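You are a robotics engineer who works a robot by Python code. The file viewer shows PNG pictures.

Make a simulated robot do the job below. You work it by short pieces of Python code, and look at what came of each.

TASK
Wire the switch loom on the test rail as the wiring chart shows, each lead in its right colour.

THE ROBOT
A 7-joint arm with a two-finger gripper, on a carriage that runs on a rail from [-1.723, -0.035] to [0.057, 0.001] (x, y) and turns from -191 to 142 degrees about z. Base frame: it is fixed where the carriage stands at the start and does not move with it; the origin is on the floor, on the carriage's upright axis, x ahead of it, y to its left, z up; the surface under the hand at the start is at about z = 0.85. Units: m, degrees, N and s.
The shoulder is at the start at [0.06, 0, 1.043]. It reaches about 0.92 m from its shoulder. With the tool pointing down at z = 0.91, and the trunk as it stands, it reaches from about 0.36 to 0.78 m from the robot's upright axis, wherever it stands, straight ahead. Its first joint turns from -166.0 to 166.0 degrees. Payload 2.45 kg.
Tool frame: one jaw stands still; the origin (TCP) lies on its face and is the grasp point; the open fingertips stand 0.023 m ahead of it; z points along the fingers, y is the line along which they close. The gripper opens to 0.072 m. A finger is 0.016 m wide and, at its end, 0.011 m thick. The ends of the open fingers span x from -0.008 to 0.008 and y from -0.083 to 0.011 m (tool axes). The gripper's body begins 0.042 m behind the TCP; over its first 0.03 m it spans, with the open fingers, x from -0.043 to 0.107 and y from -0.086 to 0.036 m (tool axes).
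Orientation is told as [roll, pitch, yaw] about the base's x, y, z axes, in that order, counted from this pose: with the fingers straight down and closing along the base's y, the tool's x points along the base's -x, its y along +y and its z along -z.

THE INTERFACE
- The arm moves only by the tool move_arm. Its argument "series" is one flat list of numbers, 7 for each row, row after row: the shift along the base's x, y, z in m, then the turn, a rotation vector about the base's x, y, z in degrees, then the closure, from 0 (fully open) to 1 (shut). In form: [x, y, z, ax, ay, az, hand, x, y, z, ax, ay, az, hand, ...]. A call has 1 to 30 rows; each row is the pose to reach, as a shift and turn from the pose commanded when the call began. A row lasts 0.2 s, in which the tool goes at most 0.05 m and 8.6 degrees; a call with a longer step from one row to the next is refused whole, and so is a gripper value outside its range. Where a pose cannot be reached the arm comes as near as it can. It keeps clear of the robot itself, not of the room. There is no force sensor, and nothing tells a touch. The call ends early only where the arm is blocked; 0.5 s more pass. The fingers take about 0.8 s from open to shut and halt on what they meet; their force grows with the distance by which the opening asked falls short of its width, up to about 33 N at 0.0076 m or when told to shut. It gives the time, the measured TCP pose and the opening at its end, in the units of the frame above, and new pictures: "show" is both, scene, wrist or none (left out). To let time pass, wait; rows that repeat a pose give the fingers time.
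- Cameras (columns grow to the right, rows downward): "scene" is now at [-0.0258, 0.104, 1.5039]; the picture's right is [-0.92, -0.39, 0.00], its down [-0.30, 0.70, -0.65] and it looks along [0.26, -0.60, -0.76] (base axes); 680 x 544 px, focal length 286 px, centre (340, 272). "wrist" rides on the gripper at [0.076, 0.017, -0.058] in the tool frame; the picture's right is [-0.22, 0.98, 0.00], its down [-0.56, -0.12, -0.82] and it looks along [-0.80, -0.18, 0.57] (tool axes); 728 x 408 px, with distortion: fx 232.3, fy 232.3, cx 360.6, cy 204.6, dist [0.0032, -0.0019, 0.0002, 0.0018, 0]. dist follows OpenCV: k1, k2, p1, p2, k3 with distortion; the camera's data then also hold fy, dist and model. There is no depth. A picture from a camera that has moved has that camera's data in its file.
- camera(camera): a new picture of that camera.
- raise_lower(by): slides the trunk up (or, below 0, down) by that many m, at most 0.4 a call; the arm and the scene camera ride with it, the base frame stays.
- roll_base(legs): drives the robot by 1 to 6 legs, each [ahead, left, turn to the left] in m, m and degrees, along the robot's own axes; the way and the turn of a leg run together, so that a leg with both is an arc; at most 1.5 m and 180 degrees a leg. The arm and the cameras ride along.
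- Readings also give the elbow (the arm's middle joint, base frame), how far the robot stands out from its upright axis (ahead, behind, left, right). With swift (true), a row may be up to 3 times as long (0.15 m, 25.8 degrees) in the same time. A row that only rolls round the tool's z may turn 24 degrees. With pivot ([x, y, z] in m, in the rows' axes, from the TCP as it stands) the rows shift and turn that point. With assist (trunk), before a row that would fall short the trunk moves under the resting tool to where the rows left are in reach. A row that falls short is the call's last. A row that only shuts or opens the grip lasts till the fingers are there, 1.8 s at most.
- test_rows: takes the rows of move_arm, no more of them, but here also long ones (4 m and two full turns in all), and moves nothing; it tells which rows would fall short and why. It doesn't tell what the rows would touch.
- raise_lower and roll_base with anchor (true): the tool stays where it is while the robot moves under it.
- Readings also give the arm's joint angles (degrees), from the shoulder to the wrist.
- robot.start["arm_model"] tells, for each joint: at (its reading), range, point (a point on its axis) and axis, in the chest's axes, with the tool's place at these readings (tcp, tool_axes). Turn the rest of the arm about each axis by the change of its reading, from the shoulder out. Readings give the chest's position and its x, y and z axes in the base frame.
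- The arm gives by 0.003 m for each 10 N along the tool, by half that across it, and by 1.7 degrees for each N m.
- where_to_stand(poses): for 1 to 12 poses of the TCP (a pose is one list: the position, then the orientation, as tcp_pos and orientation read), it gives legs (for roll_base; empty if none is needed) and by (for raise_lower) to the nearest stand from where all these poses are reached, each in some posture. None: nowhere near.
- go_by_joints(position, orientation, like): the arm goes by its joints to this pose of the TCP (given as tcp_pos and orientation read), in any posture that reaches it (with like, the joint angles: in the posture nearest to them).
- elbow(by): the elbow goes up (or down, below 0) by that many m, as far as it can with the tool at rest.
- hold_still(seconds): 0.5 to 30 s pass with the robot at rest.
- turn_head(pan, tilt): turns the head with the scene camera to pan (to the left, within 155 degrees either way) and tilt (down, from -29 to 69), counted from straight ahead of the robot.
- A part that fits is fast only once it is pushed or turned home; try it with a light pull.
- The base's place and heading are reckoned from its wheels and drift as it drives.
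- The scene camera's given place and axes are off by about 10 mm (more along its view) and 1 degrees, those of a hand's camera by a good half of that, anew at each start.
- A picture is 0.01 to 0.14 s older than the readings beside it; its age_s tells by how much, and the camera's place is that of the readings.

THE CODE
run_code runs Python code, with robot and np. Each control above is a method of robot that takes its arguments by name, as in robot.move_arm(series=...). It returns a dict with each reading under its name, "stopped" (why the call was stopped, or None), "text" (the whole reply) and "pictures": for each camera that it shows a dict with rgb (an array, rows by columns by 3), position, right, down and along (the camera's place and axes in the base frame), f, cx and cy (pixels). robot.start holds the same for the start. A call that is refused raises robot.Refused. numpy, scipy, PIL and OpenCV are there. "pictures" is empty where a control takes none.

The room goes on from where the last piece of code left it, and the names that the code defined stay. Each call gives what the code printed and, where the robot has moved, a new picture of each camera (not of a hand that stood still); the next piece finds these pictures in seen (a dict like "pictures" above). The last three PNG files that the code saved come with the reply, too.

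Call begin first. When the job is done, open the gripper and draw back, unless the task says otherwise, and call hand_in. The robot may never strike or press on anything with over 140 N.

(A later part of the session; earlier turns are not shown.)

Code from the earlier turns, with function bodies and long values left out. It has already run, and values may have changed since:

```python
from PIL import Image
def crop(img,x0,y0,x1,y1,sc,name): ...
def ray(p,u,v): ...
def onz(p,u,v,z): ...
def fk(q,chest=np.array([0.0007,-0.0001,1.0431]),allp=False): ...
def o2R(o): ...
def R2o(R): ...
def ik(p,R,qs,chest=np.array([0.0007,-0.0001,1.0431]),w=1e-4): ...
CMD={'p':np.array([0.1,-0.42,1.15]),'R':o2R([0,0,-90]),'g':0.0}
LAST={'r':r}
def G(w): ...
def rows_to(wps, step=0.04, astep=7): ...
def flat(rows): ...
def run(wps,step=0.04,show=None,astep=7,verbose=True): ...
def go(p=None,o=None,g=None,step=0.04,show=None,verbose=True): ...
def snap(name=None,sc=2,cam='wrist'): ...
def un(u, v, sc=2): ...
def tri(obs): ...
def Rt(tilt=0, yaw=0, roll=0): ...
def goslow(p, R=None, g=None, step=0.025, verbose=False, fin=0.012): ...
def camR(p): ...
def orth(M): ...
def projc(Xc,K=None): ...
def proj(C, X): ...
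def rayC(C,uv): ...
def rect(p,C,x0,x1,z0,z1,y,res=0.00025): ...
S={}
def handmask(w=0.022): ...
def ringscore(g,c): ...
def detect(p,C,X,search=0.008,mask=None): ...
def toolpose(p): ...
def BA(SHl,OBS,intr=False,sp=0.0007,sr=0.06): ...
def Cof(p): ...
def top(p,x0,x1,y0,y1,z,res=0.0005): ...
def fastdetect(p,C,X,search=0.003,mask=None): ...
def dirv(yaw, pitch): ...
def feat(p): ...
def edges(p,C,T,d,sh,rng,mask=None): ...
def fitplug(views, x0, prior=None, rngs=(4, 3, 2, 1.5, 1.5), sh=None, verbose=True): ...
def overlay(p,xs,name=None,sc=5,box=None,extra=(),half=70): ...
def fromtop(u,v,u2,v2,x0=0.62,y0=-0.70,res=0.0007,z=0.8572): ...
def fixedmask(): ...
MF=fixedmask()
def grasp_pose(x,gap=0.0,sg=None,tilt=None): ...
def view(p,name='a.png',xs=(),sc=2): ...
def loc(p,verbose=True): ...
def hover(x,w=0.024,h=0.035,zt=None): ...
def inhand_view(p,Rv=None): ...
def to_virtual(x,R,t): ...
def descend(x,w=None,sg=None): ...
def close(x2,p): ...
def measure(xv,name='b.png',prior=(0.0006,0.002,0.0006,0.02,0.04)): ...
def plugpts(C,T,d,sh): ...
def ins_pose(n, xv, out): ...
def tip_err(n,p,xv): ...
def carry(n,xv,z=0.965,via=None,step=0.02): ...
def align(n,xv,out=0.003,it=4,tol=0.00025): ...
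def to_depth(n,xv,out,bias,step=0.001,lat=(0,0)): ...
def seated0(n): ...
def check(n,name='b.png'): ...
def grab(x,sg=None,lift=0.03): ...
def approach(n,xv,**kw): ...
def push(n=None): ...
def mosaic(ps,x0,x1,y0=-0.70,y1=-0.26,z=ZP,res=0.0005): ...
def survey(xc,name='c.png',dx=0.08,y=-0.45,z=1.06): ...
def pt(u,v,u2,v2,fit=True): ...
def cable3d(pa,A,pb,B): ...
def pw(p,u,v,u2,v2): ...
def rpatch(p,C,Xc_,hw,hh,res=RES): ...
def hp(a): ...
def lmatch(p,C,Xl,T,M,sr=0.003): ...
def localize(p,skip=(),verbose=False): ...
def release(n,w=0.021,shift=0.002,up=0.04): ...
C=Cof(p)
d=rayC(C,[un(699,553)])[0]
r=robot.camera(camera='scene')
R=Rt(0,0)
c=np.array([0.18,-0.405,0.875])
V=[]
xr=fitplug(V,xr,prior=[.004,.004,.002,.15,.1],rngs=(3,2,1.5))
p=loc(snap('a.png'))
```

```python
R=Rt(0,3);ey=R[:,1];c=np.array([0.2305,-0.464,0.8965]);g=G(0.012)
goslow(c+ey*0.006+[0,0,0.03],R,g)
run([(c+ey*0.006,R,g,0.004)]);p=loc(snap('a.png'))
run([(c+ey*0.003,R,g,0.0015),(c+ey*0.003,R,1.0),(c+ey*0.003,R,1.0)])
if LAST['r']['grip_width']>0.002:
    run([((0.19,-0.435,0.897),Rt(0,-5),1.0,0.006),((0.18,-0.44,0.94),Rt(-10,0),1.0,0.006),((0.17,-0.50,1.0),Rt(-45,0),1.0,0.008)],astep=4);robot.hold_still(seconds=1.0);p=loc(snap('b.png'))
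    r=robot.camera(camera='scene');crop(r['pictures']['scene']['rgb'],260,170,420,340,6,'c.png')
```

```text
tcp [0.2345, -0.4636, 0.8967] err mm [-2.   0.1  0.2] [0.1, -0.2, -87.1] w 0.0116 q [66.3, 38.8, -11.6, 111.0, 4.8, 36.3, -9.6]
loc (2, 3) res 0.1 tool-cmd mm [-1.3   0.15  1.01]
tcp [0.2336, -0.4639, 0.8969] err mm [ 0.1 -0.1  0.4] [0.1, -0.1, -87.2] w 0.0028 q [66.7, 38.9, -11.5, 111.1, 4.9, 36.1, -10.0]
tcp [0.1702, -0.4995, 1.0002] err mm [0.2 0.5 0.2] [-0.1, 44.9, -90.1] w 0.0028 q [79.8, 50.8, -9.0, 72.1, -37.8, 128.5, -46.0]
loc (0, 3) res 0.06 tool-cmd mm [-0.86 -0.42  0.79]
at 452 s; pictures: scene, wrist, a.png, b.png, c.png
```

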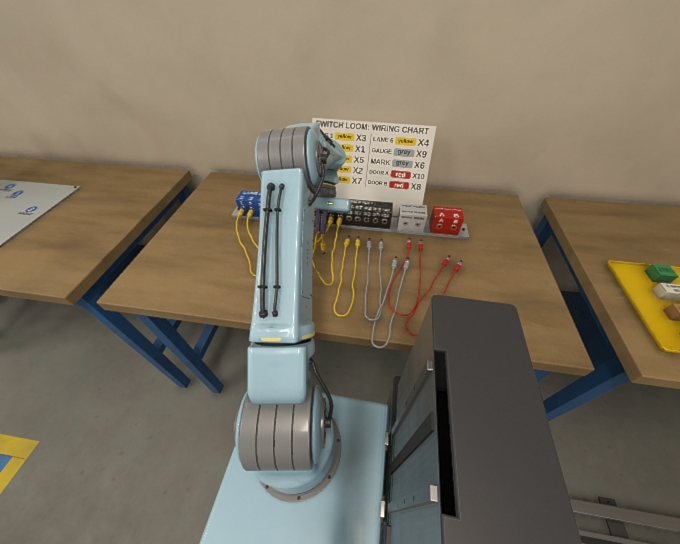

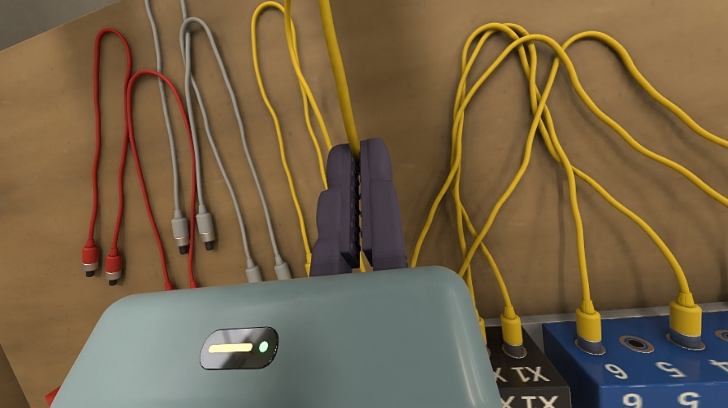

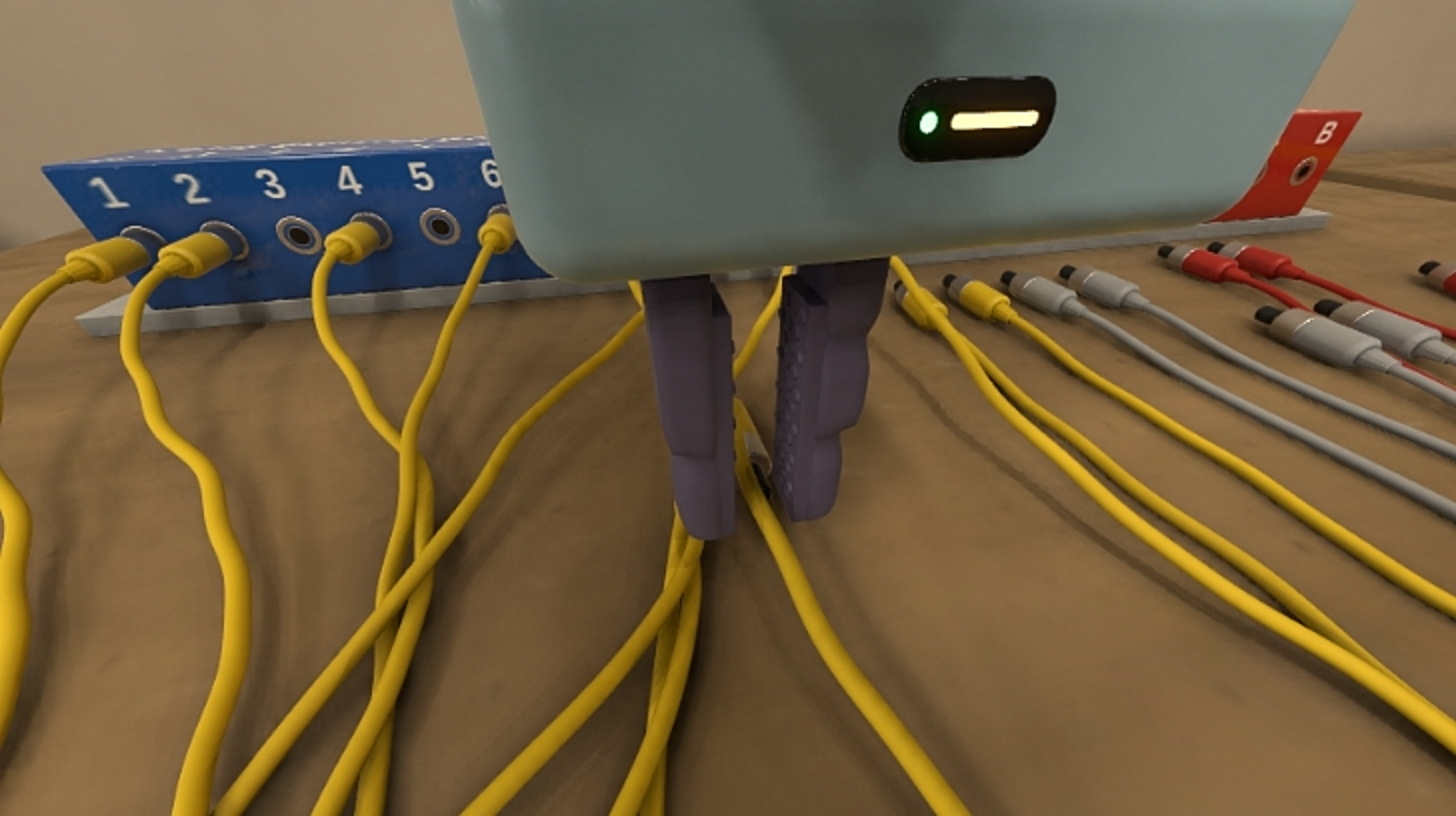

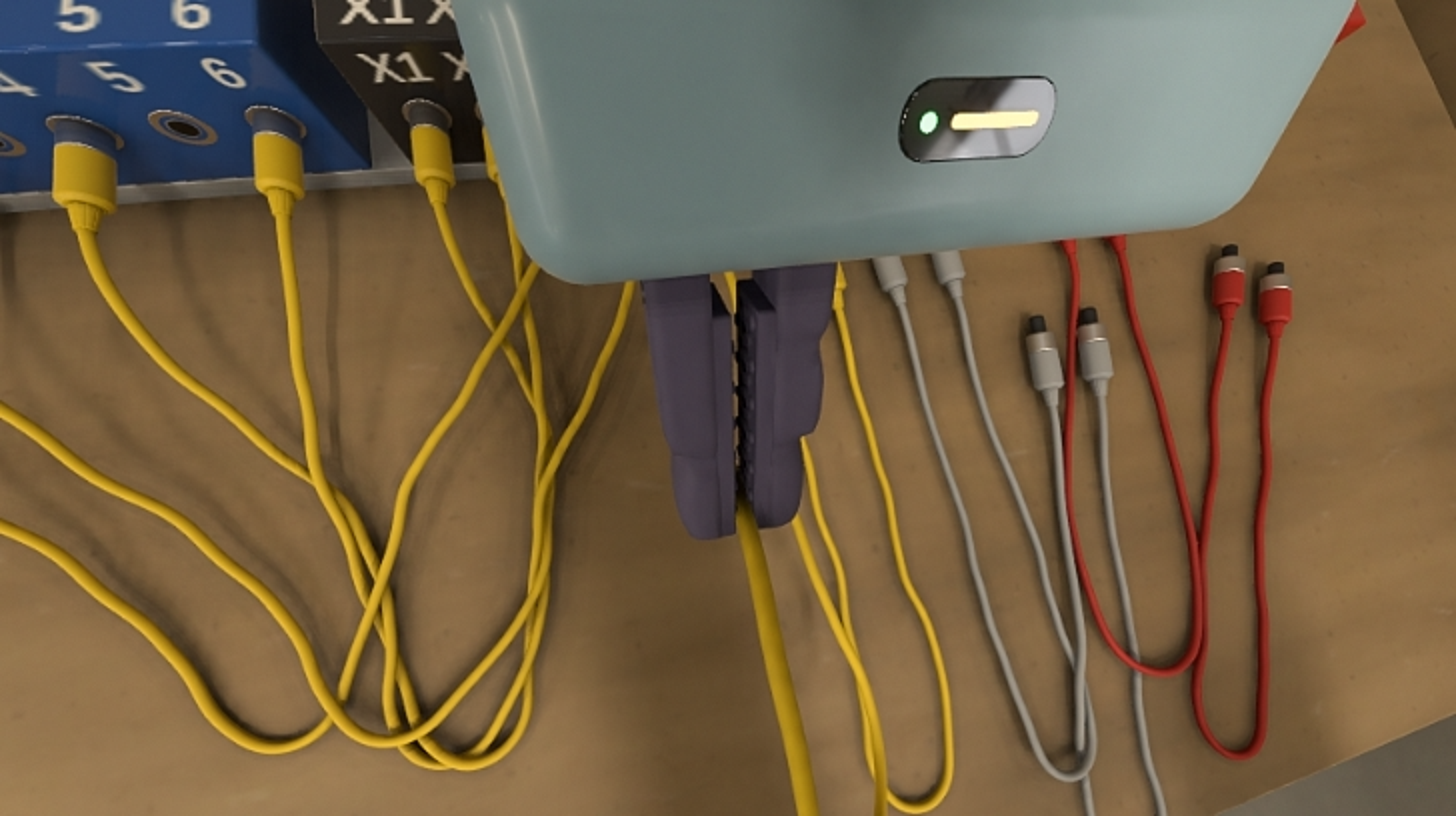

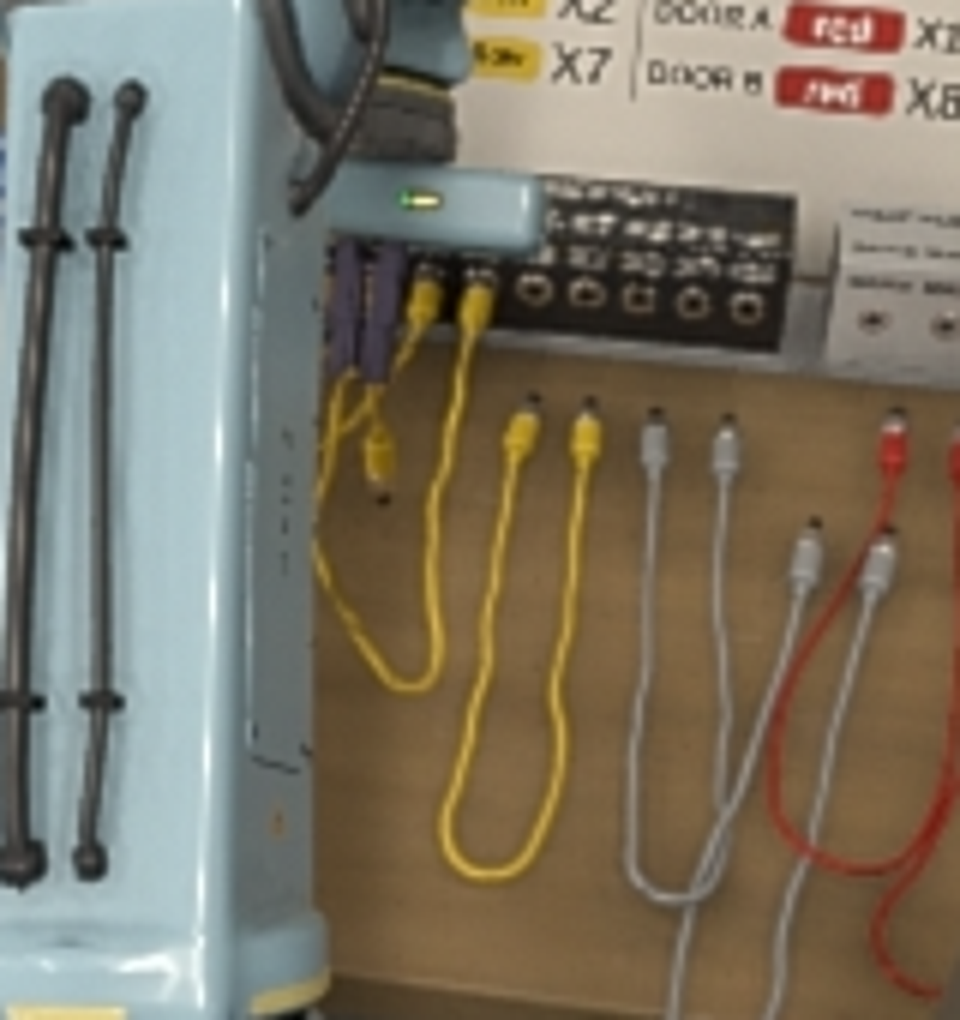

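```python
ps=r['pictures']['scene']
def sproj(ps,X):
    d=np.asarray(X)-ps['position'];return np.array([ps['cx']+ps['f']*(d@ps['right'])/(d@ps['along']),ps['cy']+ps['f']*(d@ps['down'])/(d@ps['along'])])
pin=CMD['p']+CMD['R']@np.array([0,-0.002,0.018]);print('pin',pin,sproj(ps,CMD['p']+CMD['R']@np.array([0.008,-0.002,0.023])),sproj(ps,S['X6']),(260+534/6,170+290/6))
off=sproj(ps,S['X6'])-np.array([260+534/6,170+290/6])
def sph(uv,c,L):
    d=ray(ps,*(np.array(uv)+off));o=ps['position']-c;b=o@d;D=b*b-o@o+L*L
    return [ps['position']+d*(-b+s_*np.sqrt(max(D,0))) for s_ in (1,-1)]
k=sph((322,236.7),pin,0.073);print(k)
print(sph((323.8,252.8),k[0],0.056))
```

```text
pin [ 0.168      -0.48727208  0.98727208] [317.72322388 231.18743366] [347.44506038 216.24846072] (349.0, 218.33333333333334)
[array([ 0.17542294, -0.53129562,  0.92951545]), array([ 0.14737204, -0.42768967,  1.02406099])]
[array([ 0.16955994, -0.51797621,  0.87543941]), array([ 0.1593732 , -0.4798361 ,  0.91433903])]
at 452 s; pictures: none, as the robot has not moved
```

```python
def pinpose(y,z,tilt,x=0.168,yaw=0):
    R=Rt(tilt,yaw);return np.array([x,y,z])-R@np.array([0,-0.002,0.018]),R
w=[pinpose(-0.512,0.987,-45)+(1.0,0.004),pinpose(-0.512,0.958,-45)+(1.0,0.004),pinpose(-0.480,0.955,-45)+(1.0,0.004),pinpose(-0.455,0.938,-38)+(1.0,0.004)]
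run(w,astep=3);r=robot.camera(camera='scene');crop(r['pictures']['scene']['rgb'],270,190,400,320,6,'a.png')
w=[pinpose(-0.432,0.912,-26)+(1.0,0.004),pinpose(-0.417,0.884,-13)+(1.0,0.004),pinpose(-0.41,0.860,0)+(1.0,0.004)]
run(w,astep=3);p=loc(snap('b.png'))
```

```text
tcp [0.169, -0.4647, 0.9507] err mm [-1.   1.4 -1.5] [-0.4, 37.9, -90.2] w 0.0028 q [76.9, 47.3, -11.6, 87.4, -21.8, 101.7, -33.7]
tcp [0.1691, -0.4092, 0.878] err mm [-0.9  0.8  0. ] [-0.3, 0.0, -90.2] w 0.0028 q [73.6, 36.2, -10.2, 124.3, 10.2, 24.0, -13.0]
loc (0, 0) res 0.0 tool-cmd mm [-0.83  0.7   0.6 ]
at 465 s; pictures: scene, wrist, a.png, b.png
```

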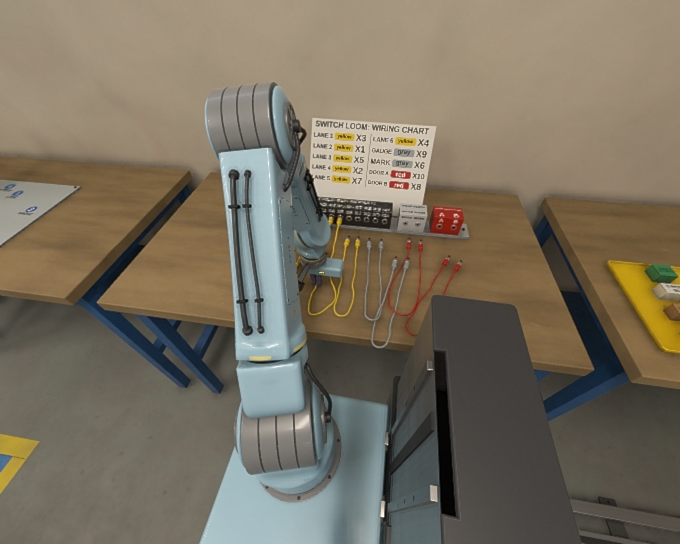

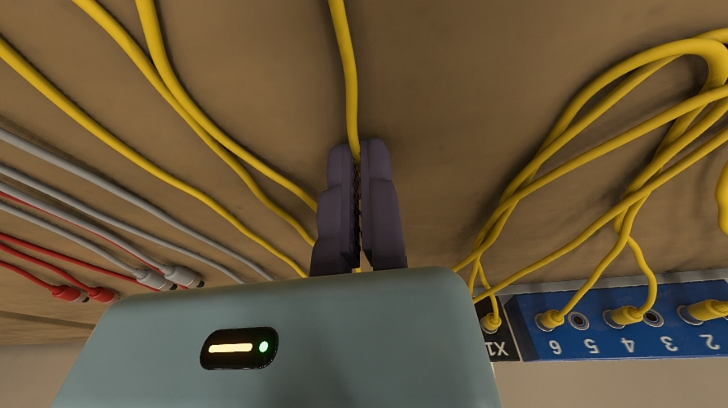

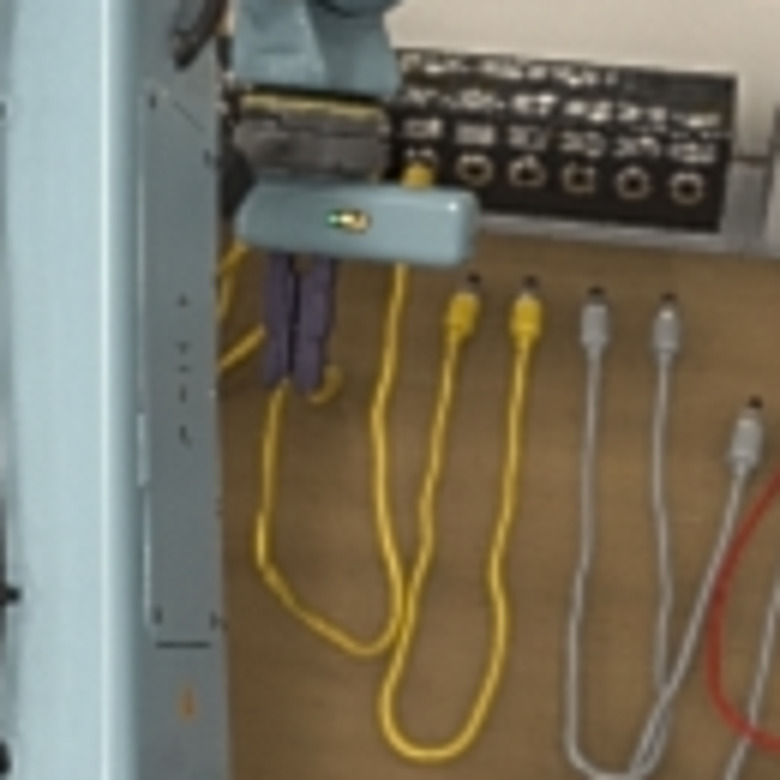

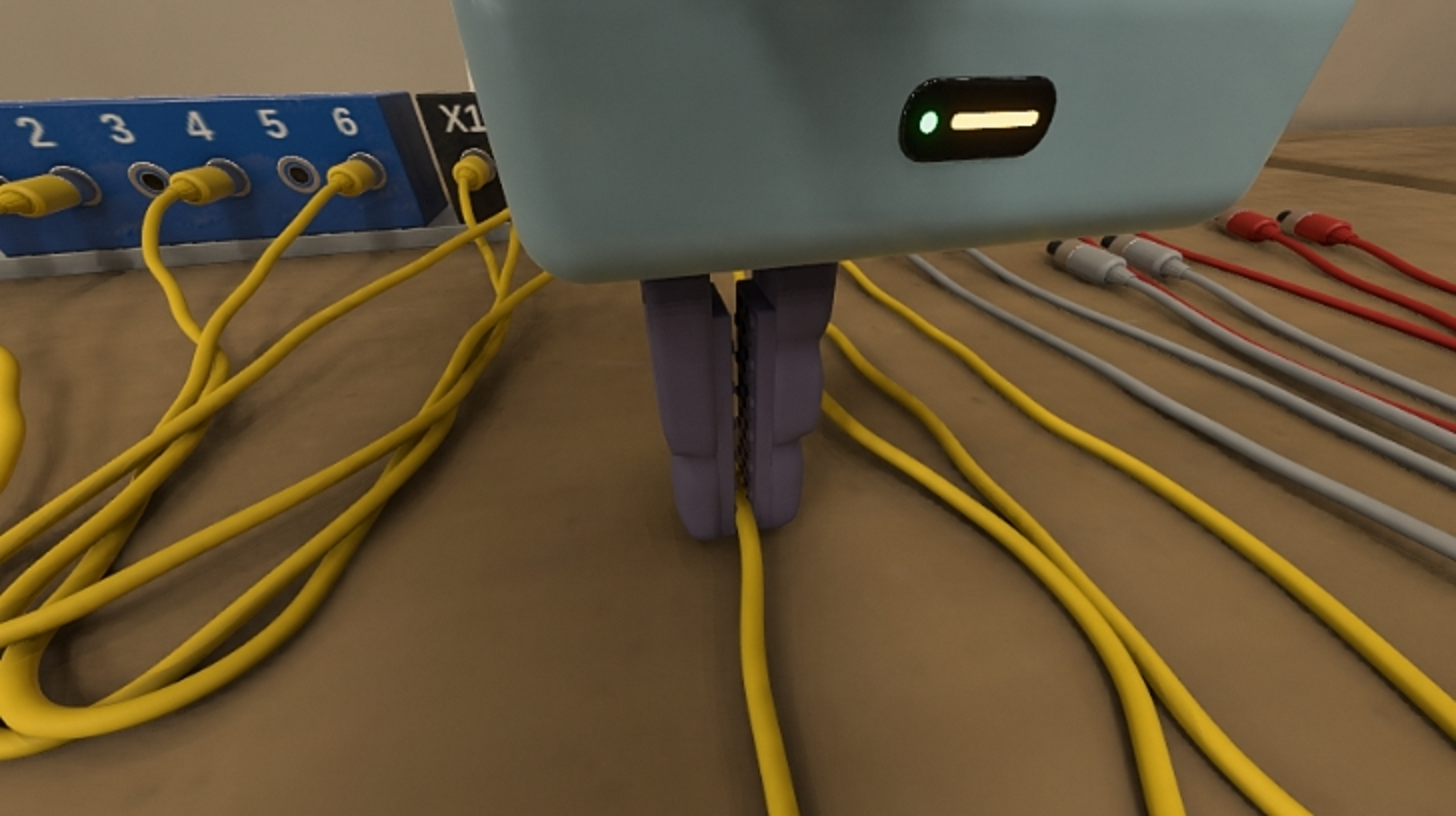

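```python
t,R=pinpose(-0.44,0.8555,0,x=0.166)
run([(t,R,1.0,0.004),(t,R,G(0.008)),(t,R,G(0.014)),(t,R,G(0.024))]);robot.hold_still(seconds=1.0);p=loc(snap('a.png'))
```

```text
tcp [0.1665, -0.4399, 0.8735] err mm [-1.5  0.1  0. ] [-0.2, 0.1, -90.2] w 0.024 q [74.4, 38.8, -10.5, 118.5, 8.8, 27.8, -14.1]
loc (0, 3) res 0.03 tool-cmd mm [-1.35  0.37  0.09]
at 468 s; pictures: scene, wrist, a.png
```

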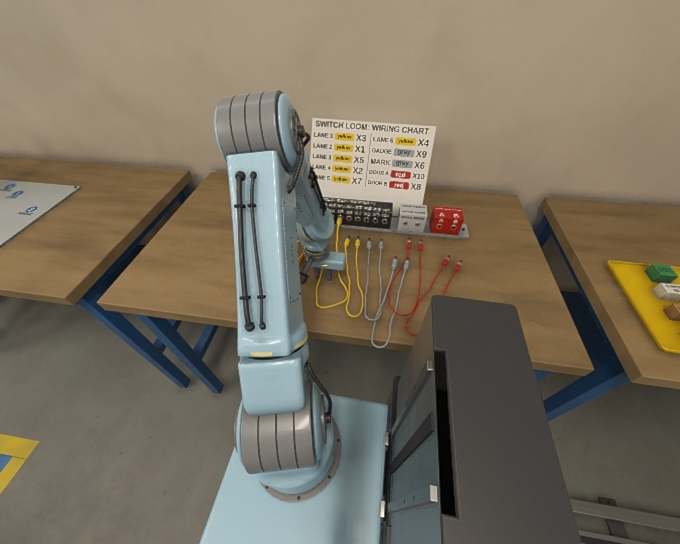

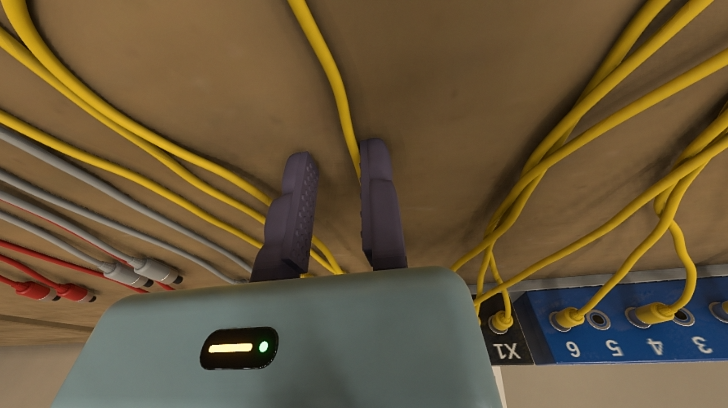

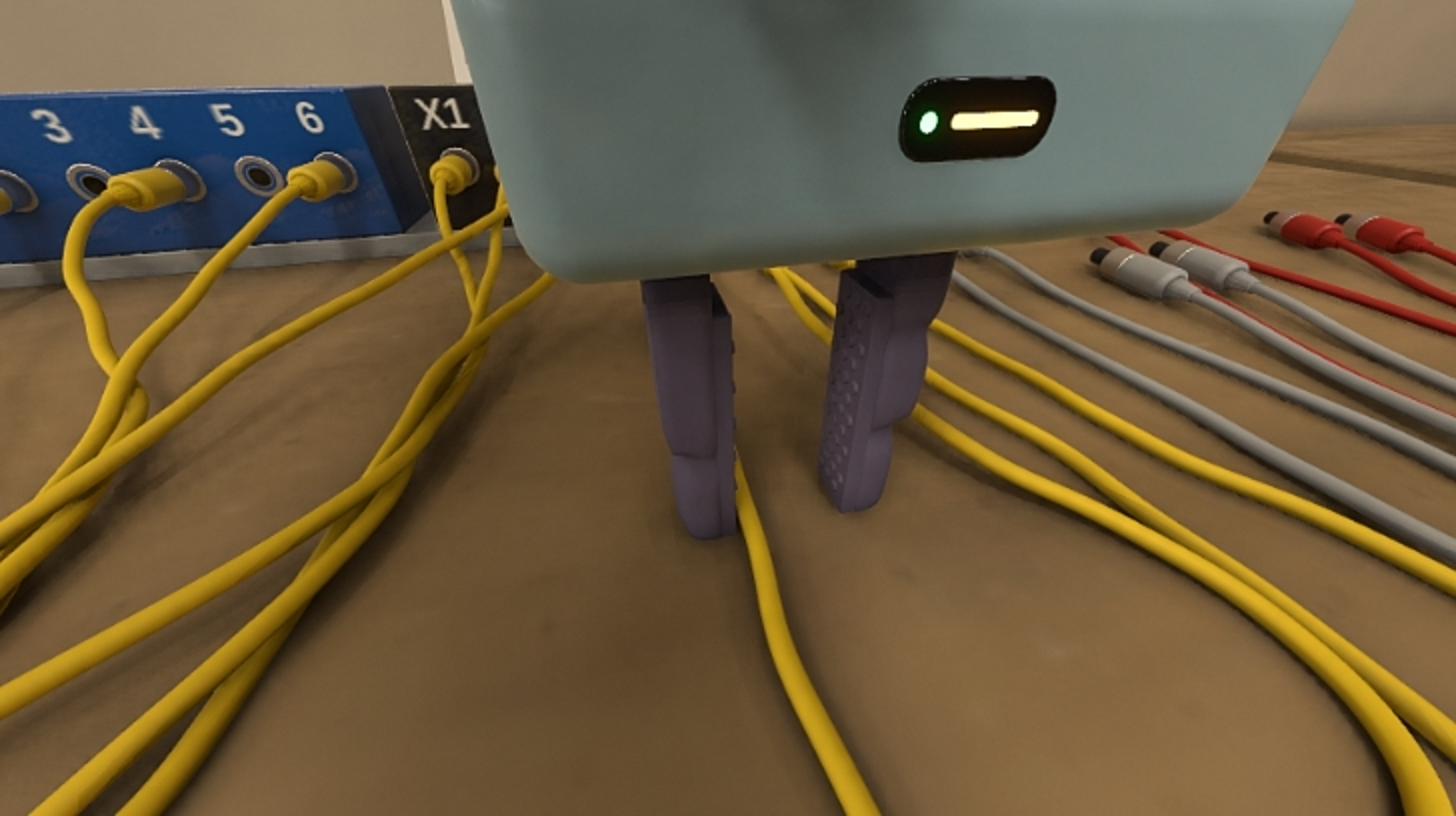

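```python
R=Rt(12,0);run([(np.array([0.180,-0.436,0.8745]),R,G(0.03),0.002)],astep=3);robot.hold_still(seconds=0.5);p=loc(snap('a.png'))
```

```text
tcp [0.1793, -0.4346, 0.874] err mm [-0.7  1.4 -0.5] [0.0, -11.9, -89.9] w 0.0299 q [74.4, 36.2, -7.0, 126.3, 16.7, 7.2, -9.8]
loc (0, 1) res 0.01 tool-cmd mm [-0.72  0.72  0.39]
at 471 s; pictures: scene, wrist, a.png
```

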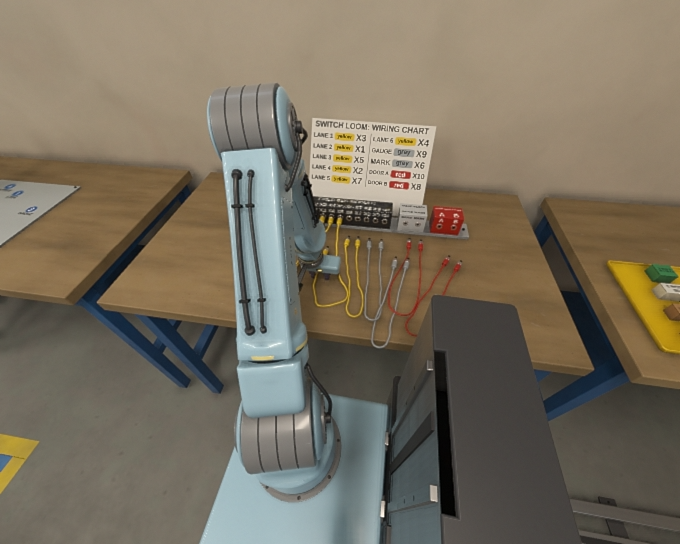

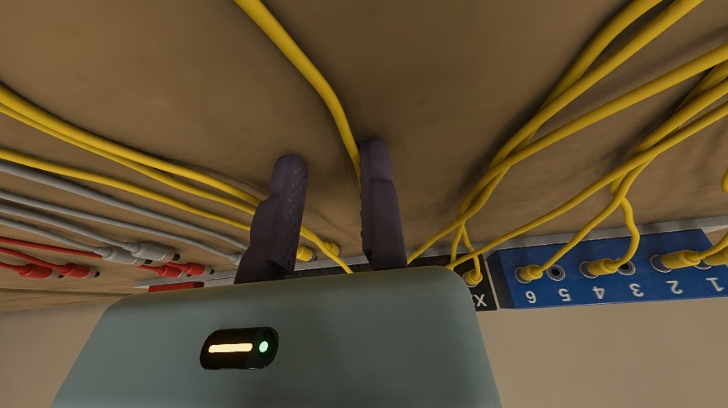

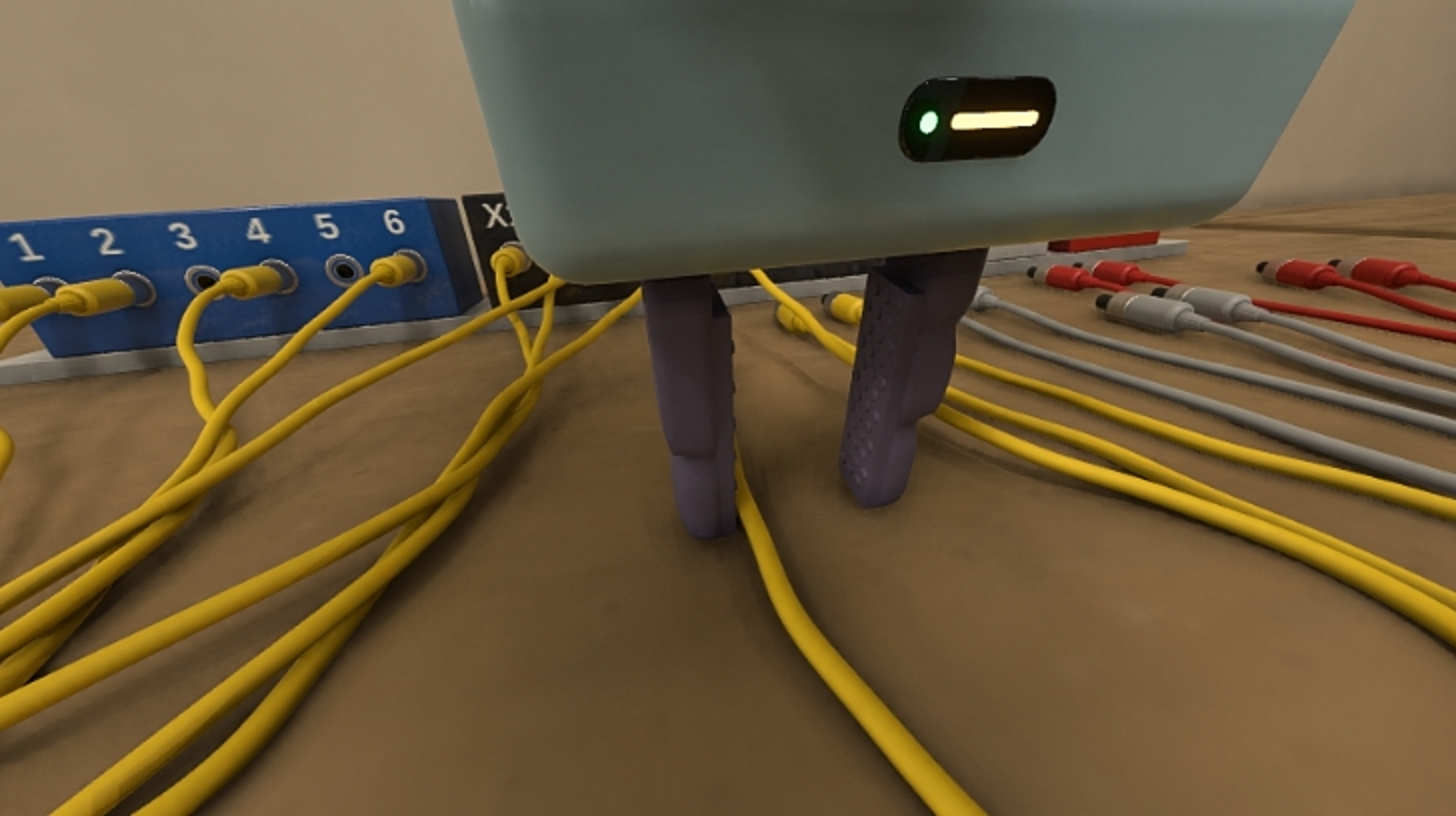

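```python
R=Rt(12,15);run([(np.array([0.174,-0.45,0.8745]),R,G(0.03),0.002)],astep=3);robot.hold_still(seconds=0.5);p=loc(snap('a.png'))
r=robot.camera(camera='scene');crop(r['pictures']['scene']['rgb'],280,210,380,320,8,'b.png')
```

```text
tcp [0.1753, -0.4496, 0.8743] err mm [ 1.3  0.4 -0.2] [-0.2, -12.0, -74.8] w 0.0299 q [82.2, 36.8, -0.1, 123.9, 8.8, 8.6, -20.3]
loc (0, 0) res 0.0 tool-cmd mm [1.57 0.76 0.71]
at 473 s; pictures: scene, wrist, a.png, b.png
```

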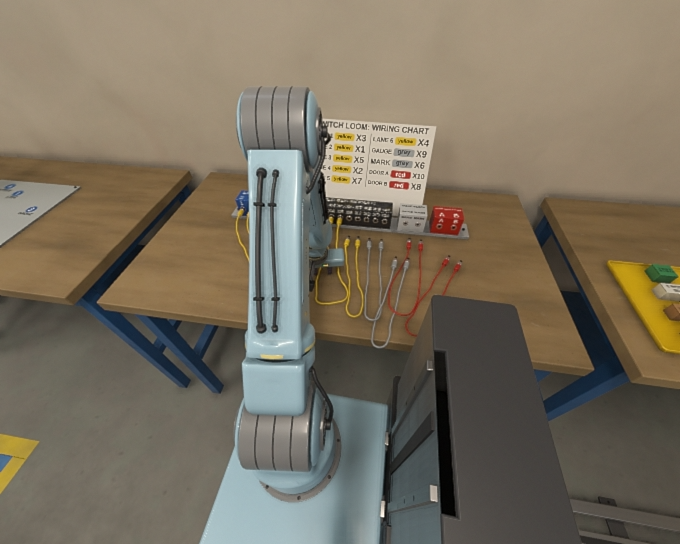

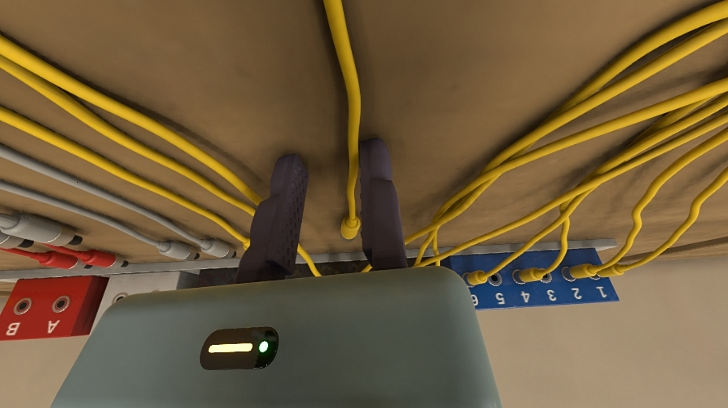

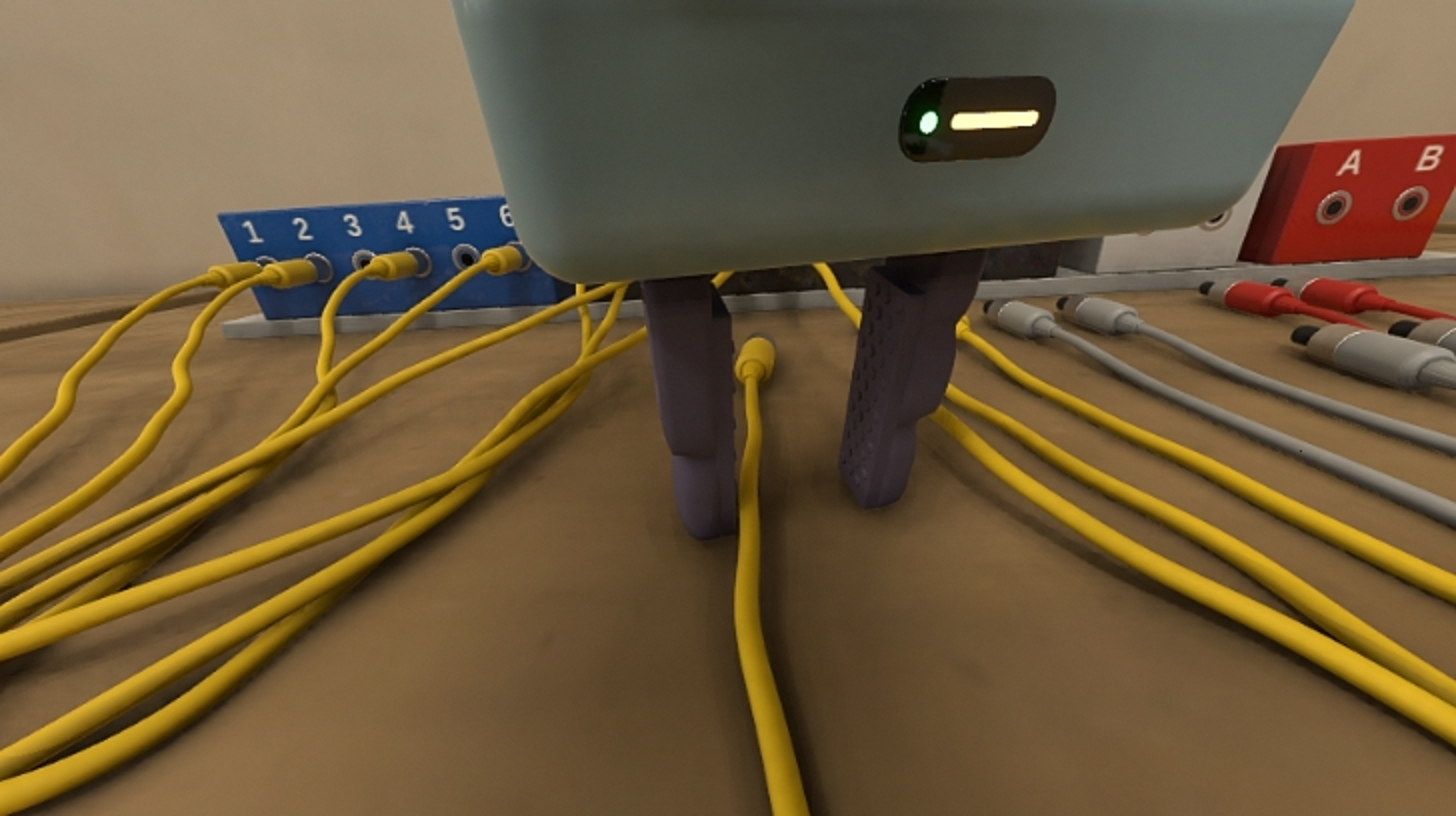

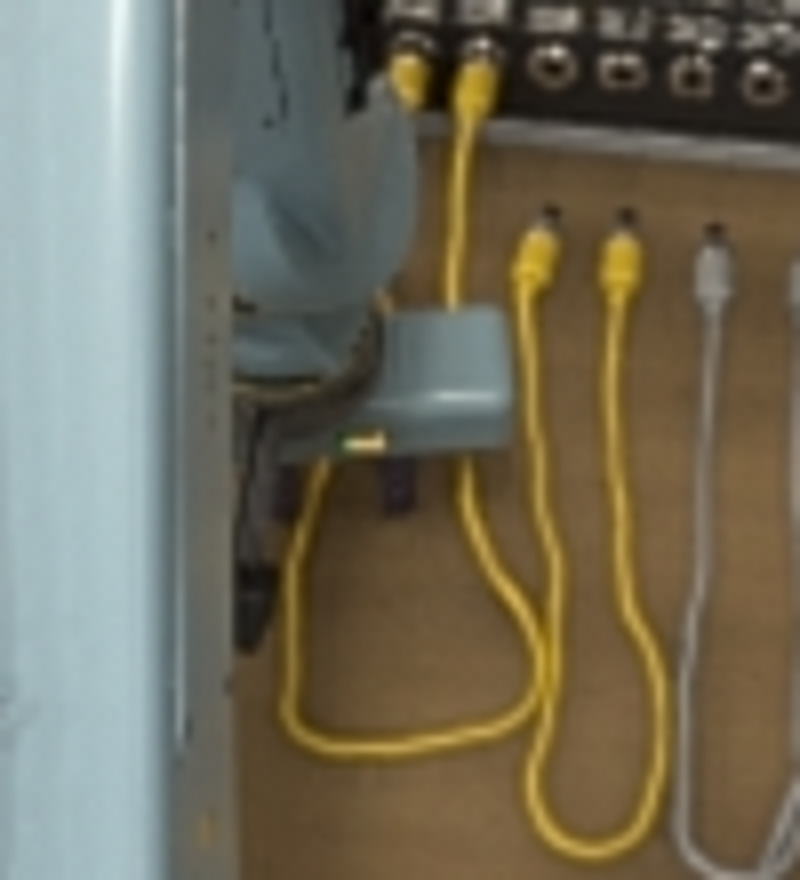

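```python
x=pw(p,768,334,752,367)
t,R=grasp_pose(x,-0.0045,sg=0.068);print(t)
R=Rt(12,np.degrees(x[3])+6)
run([(t,R,G(0.024),0.003)],astep=3);robot.hold_still(seconds=0.5);p=loc(snap());x=fitplug([dict(p,mask=MF)],x,prior=[.006,.008,.0002,.2,.01],rngs=(5,4,3,2,1.5));view(p,'a.png',[x])
```

```text
plug tip [ 0.1687 -0.5843  0.8563] yaw,pitch [-5.   0.1] n 38 med px 0.17
[ 0.17794214 -0.51302201  0.87422036]
tcp [0.1777, -0.5121, 0.8758] err mm [-0.2  0.9  1.6] [0.0, -12.0, -88.9] w 0.0241 q [75.3, 41.8, -8.9, 111.4, 11.4, 18.3, -12.0]
loc (0, 4) res 0.04 tool-cmd mm [-0.02  0.53  0.56]
numpy/_core/fromnumeric.py:3860: RuntimeWarning: Mean of empty slice.
  return _methods._mean(a, axis=axis, dtype=dtype,
numpy/_core/_methods.py:144: RuntimeWarning: invalid value encountered in scalar divide
  ret = ret.dtype.type(ret / rcount)
plug tip [ 0.1687 -0.5843  0.8563] yaw,pitch [-5.   0.1] n 0 med px nan
at 478 s; pictures: scene, wrist, a.png
```

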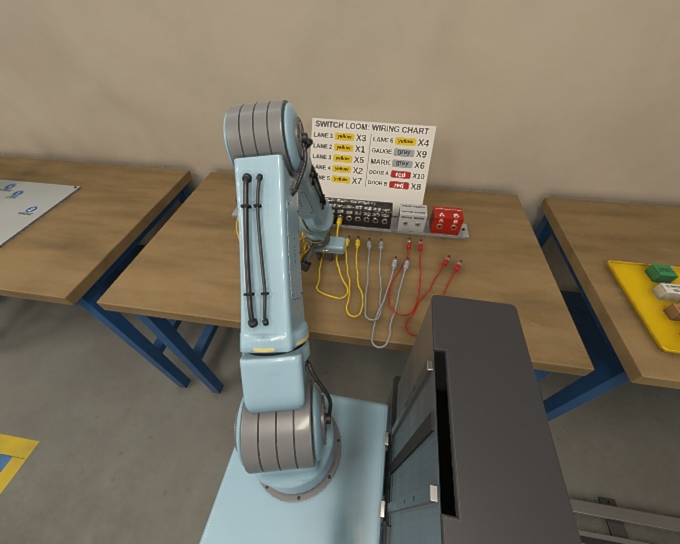

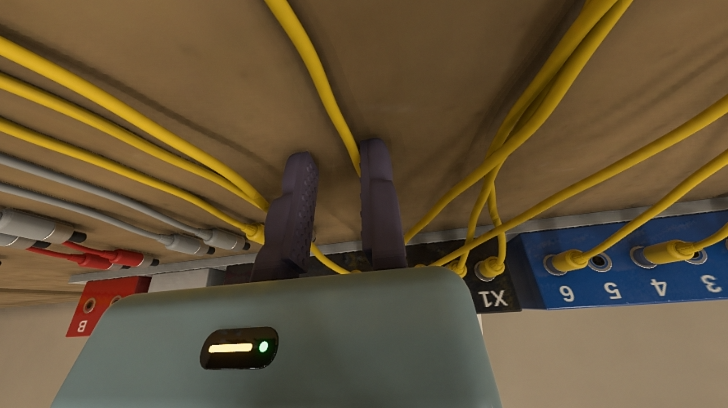

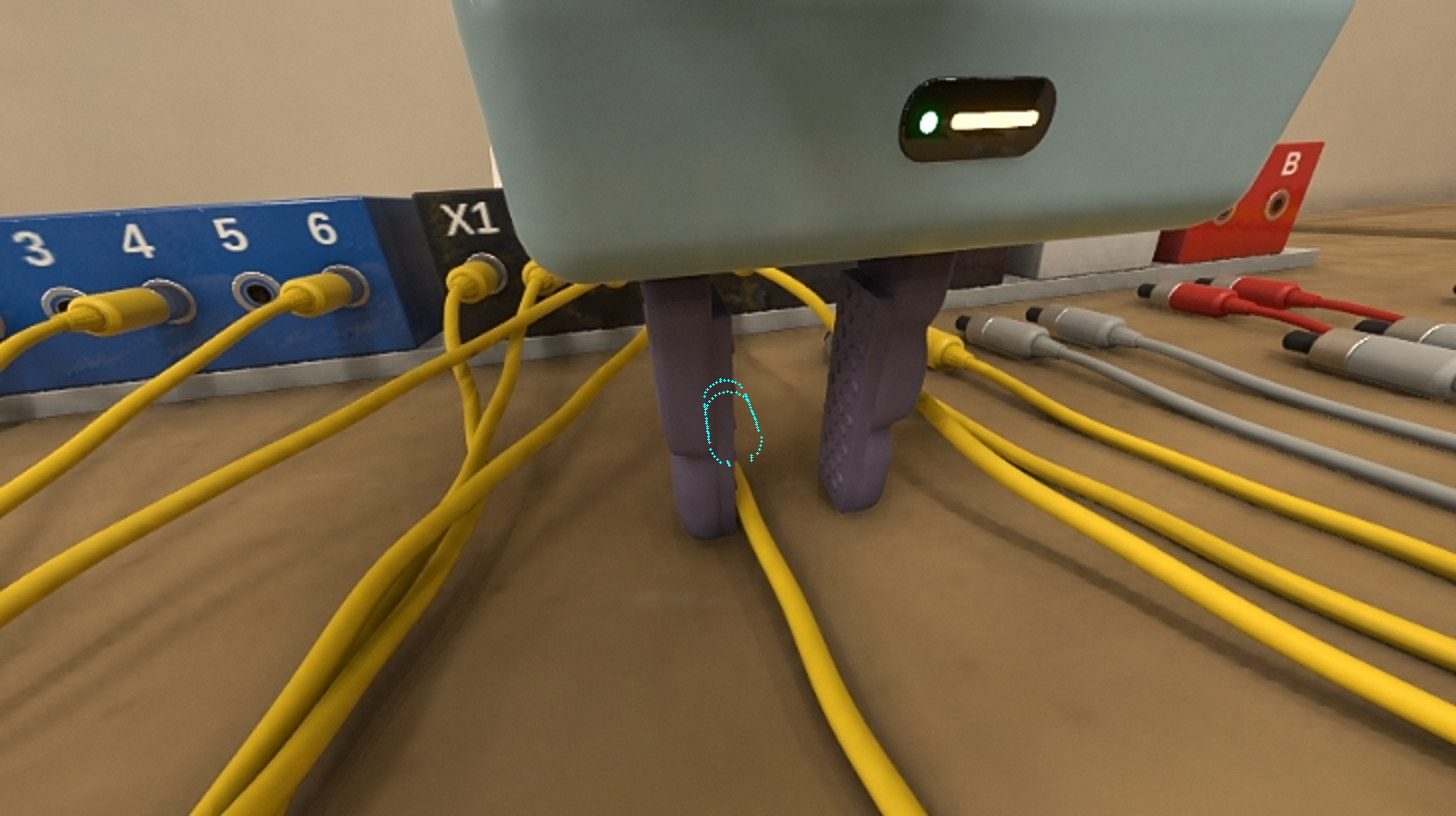

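```python
run([(CMD['p']+[-0.002,0,-0.0003],Rt(12,20),G(0.024),0.002)],astep=3);robot.hold_still(seconds=0.5);p=loc(snap('a.png'))
```

```text
tcp [0.1765, -0.5114, 0.8736] err mm [ 0.6  1.6 -0.3] [-0.1, -11.9, -70.1] w 0.0241 q [83.8, 41.5, 0.3, 111.1, 4.4, 18.4, -26.5]
loc (1, 3) res 0.05 tool-cmd mm [-0.75 -0.05  1.17]
at 481 s; pictures: scene, wrist, a.png
```

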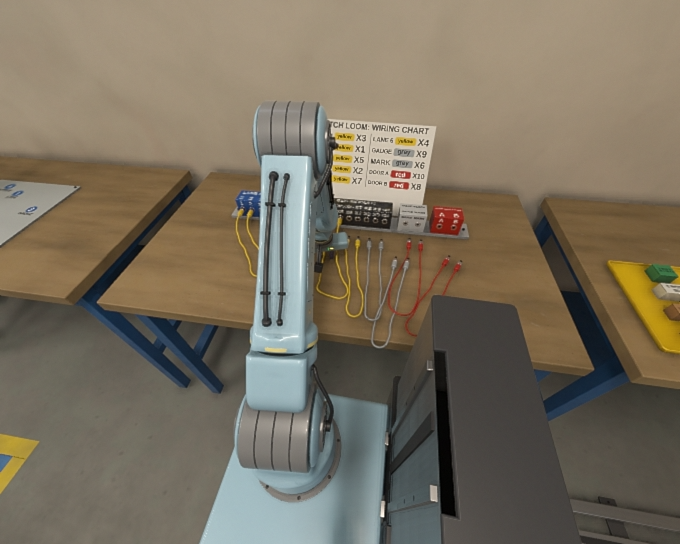

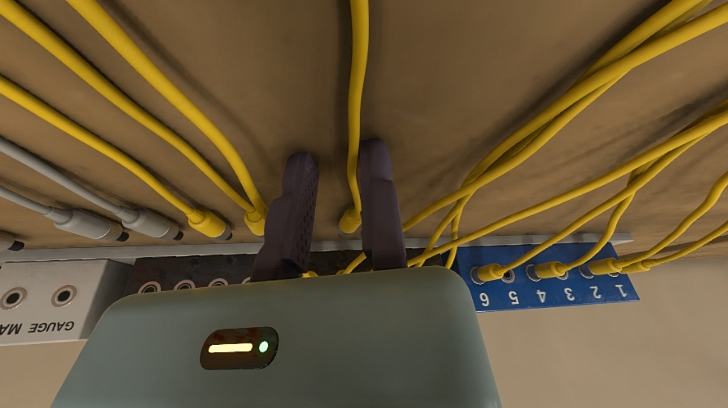

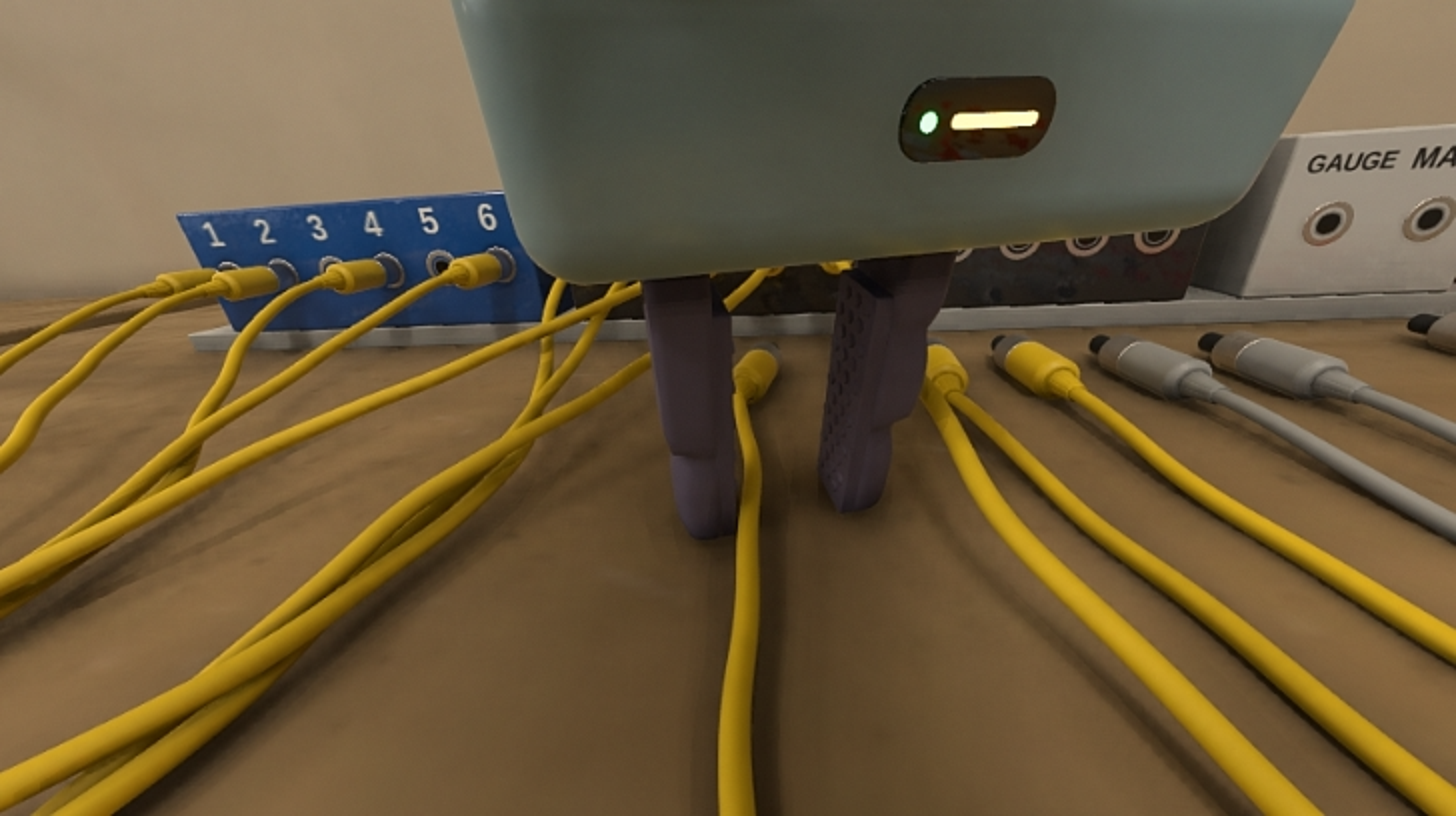

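```python
x=pw(p,777,345,748,385)
run([(CMD['p']+[0.006,0,0],CMD['R'],G(0.03),0.001)]);robot.hold_still(seconds=0.5);p=loc(snap());x1=fitplug([dict(p,mask=MF)],x,prior=[.006,.008,.0002,.2,.01],rngs=(5,4,3,2,1.5));view(p,'a.png',[x1])
r=robot.camera(camera='scene');crop(r['pictures']['scene']['rgb'],280,210,380,320,8,'b.png')
```

```text
plug tip [ 0.174  -0.6291  0.8565] yaw,pitch [-9.  -0.1] n 49 med px 0.1
tcp [0.1794, -0.5124, 0.8739] err mm [-2.5  0.6 -0. ] [-0.2, -12.0, -70.1] w 0.0298 q [83.0, 41.5, 0.0, 111.1, 4.5, 18.2, -26.0]
loc (1, 3) res 0.04 tool-cmd mm [-1.74  0.8   0.91]
plug tip [ 0.1739 -0.6285  0.8565] yaw,pitch [-9.3 -0.2] n 60 med px 0.11
at 487 s; pictures: scene, wrist, a.png, b.png
```

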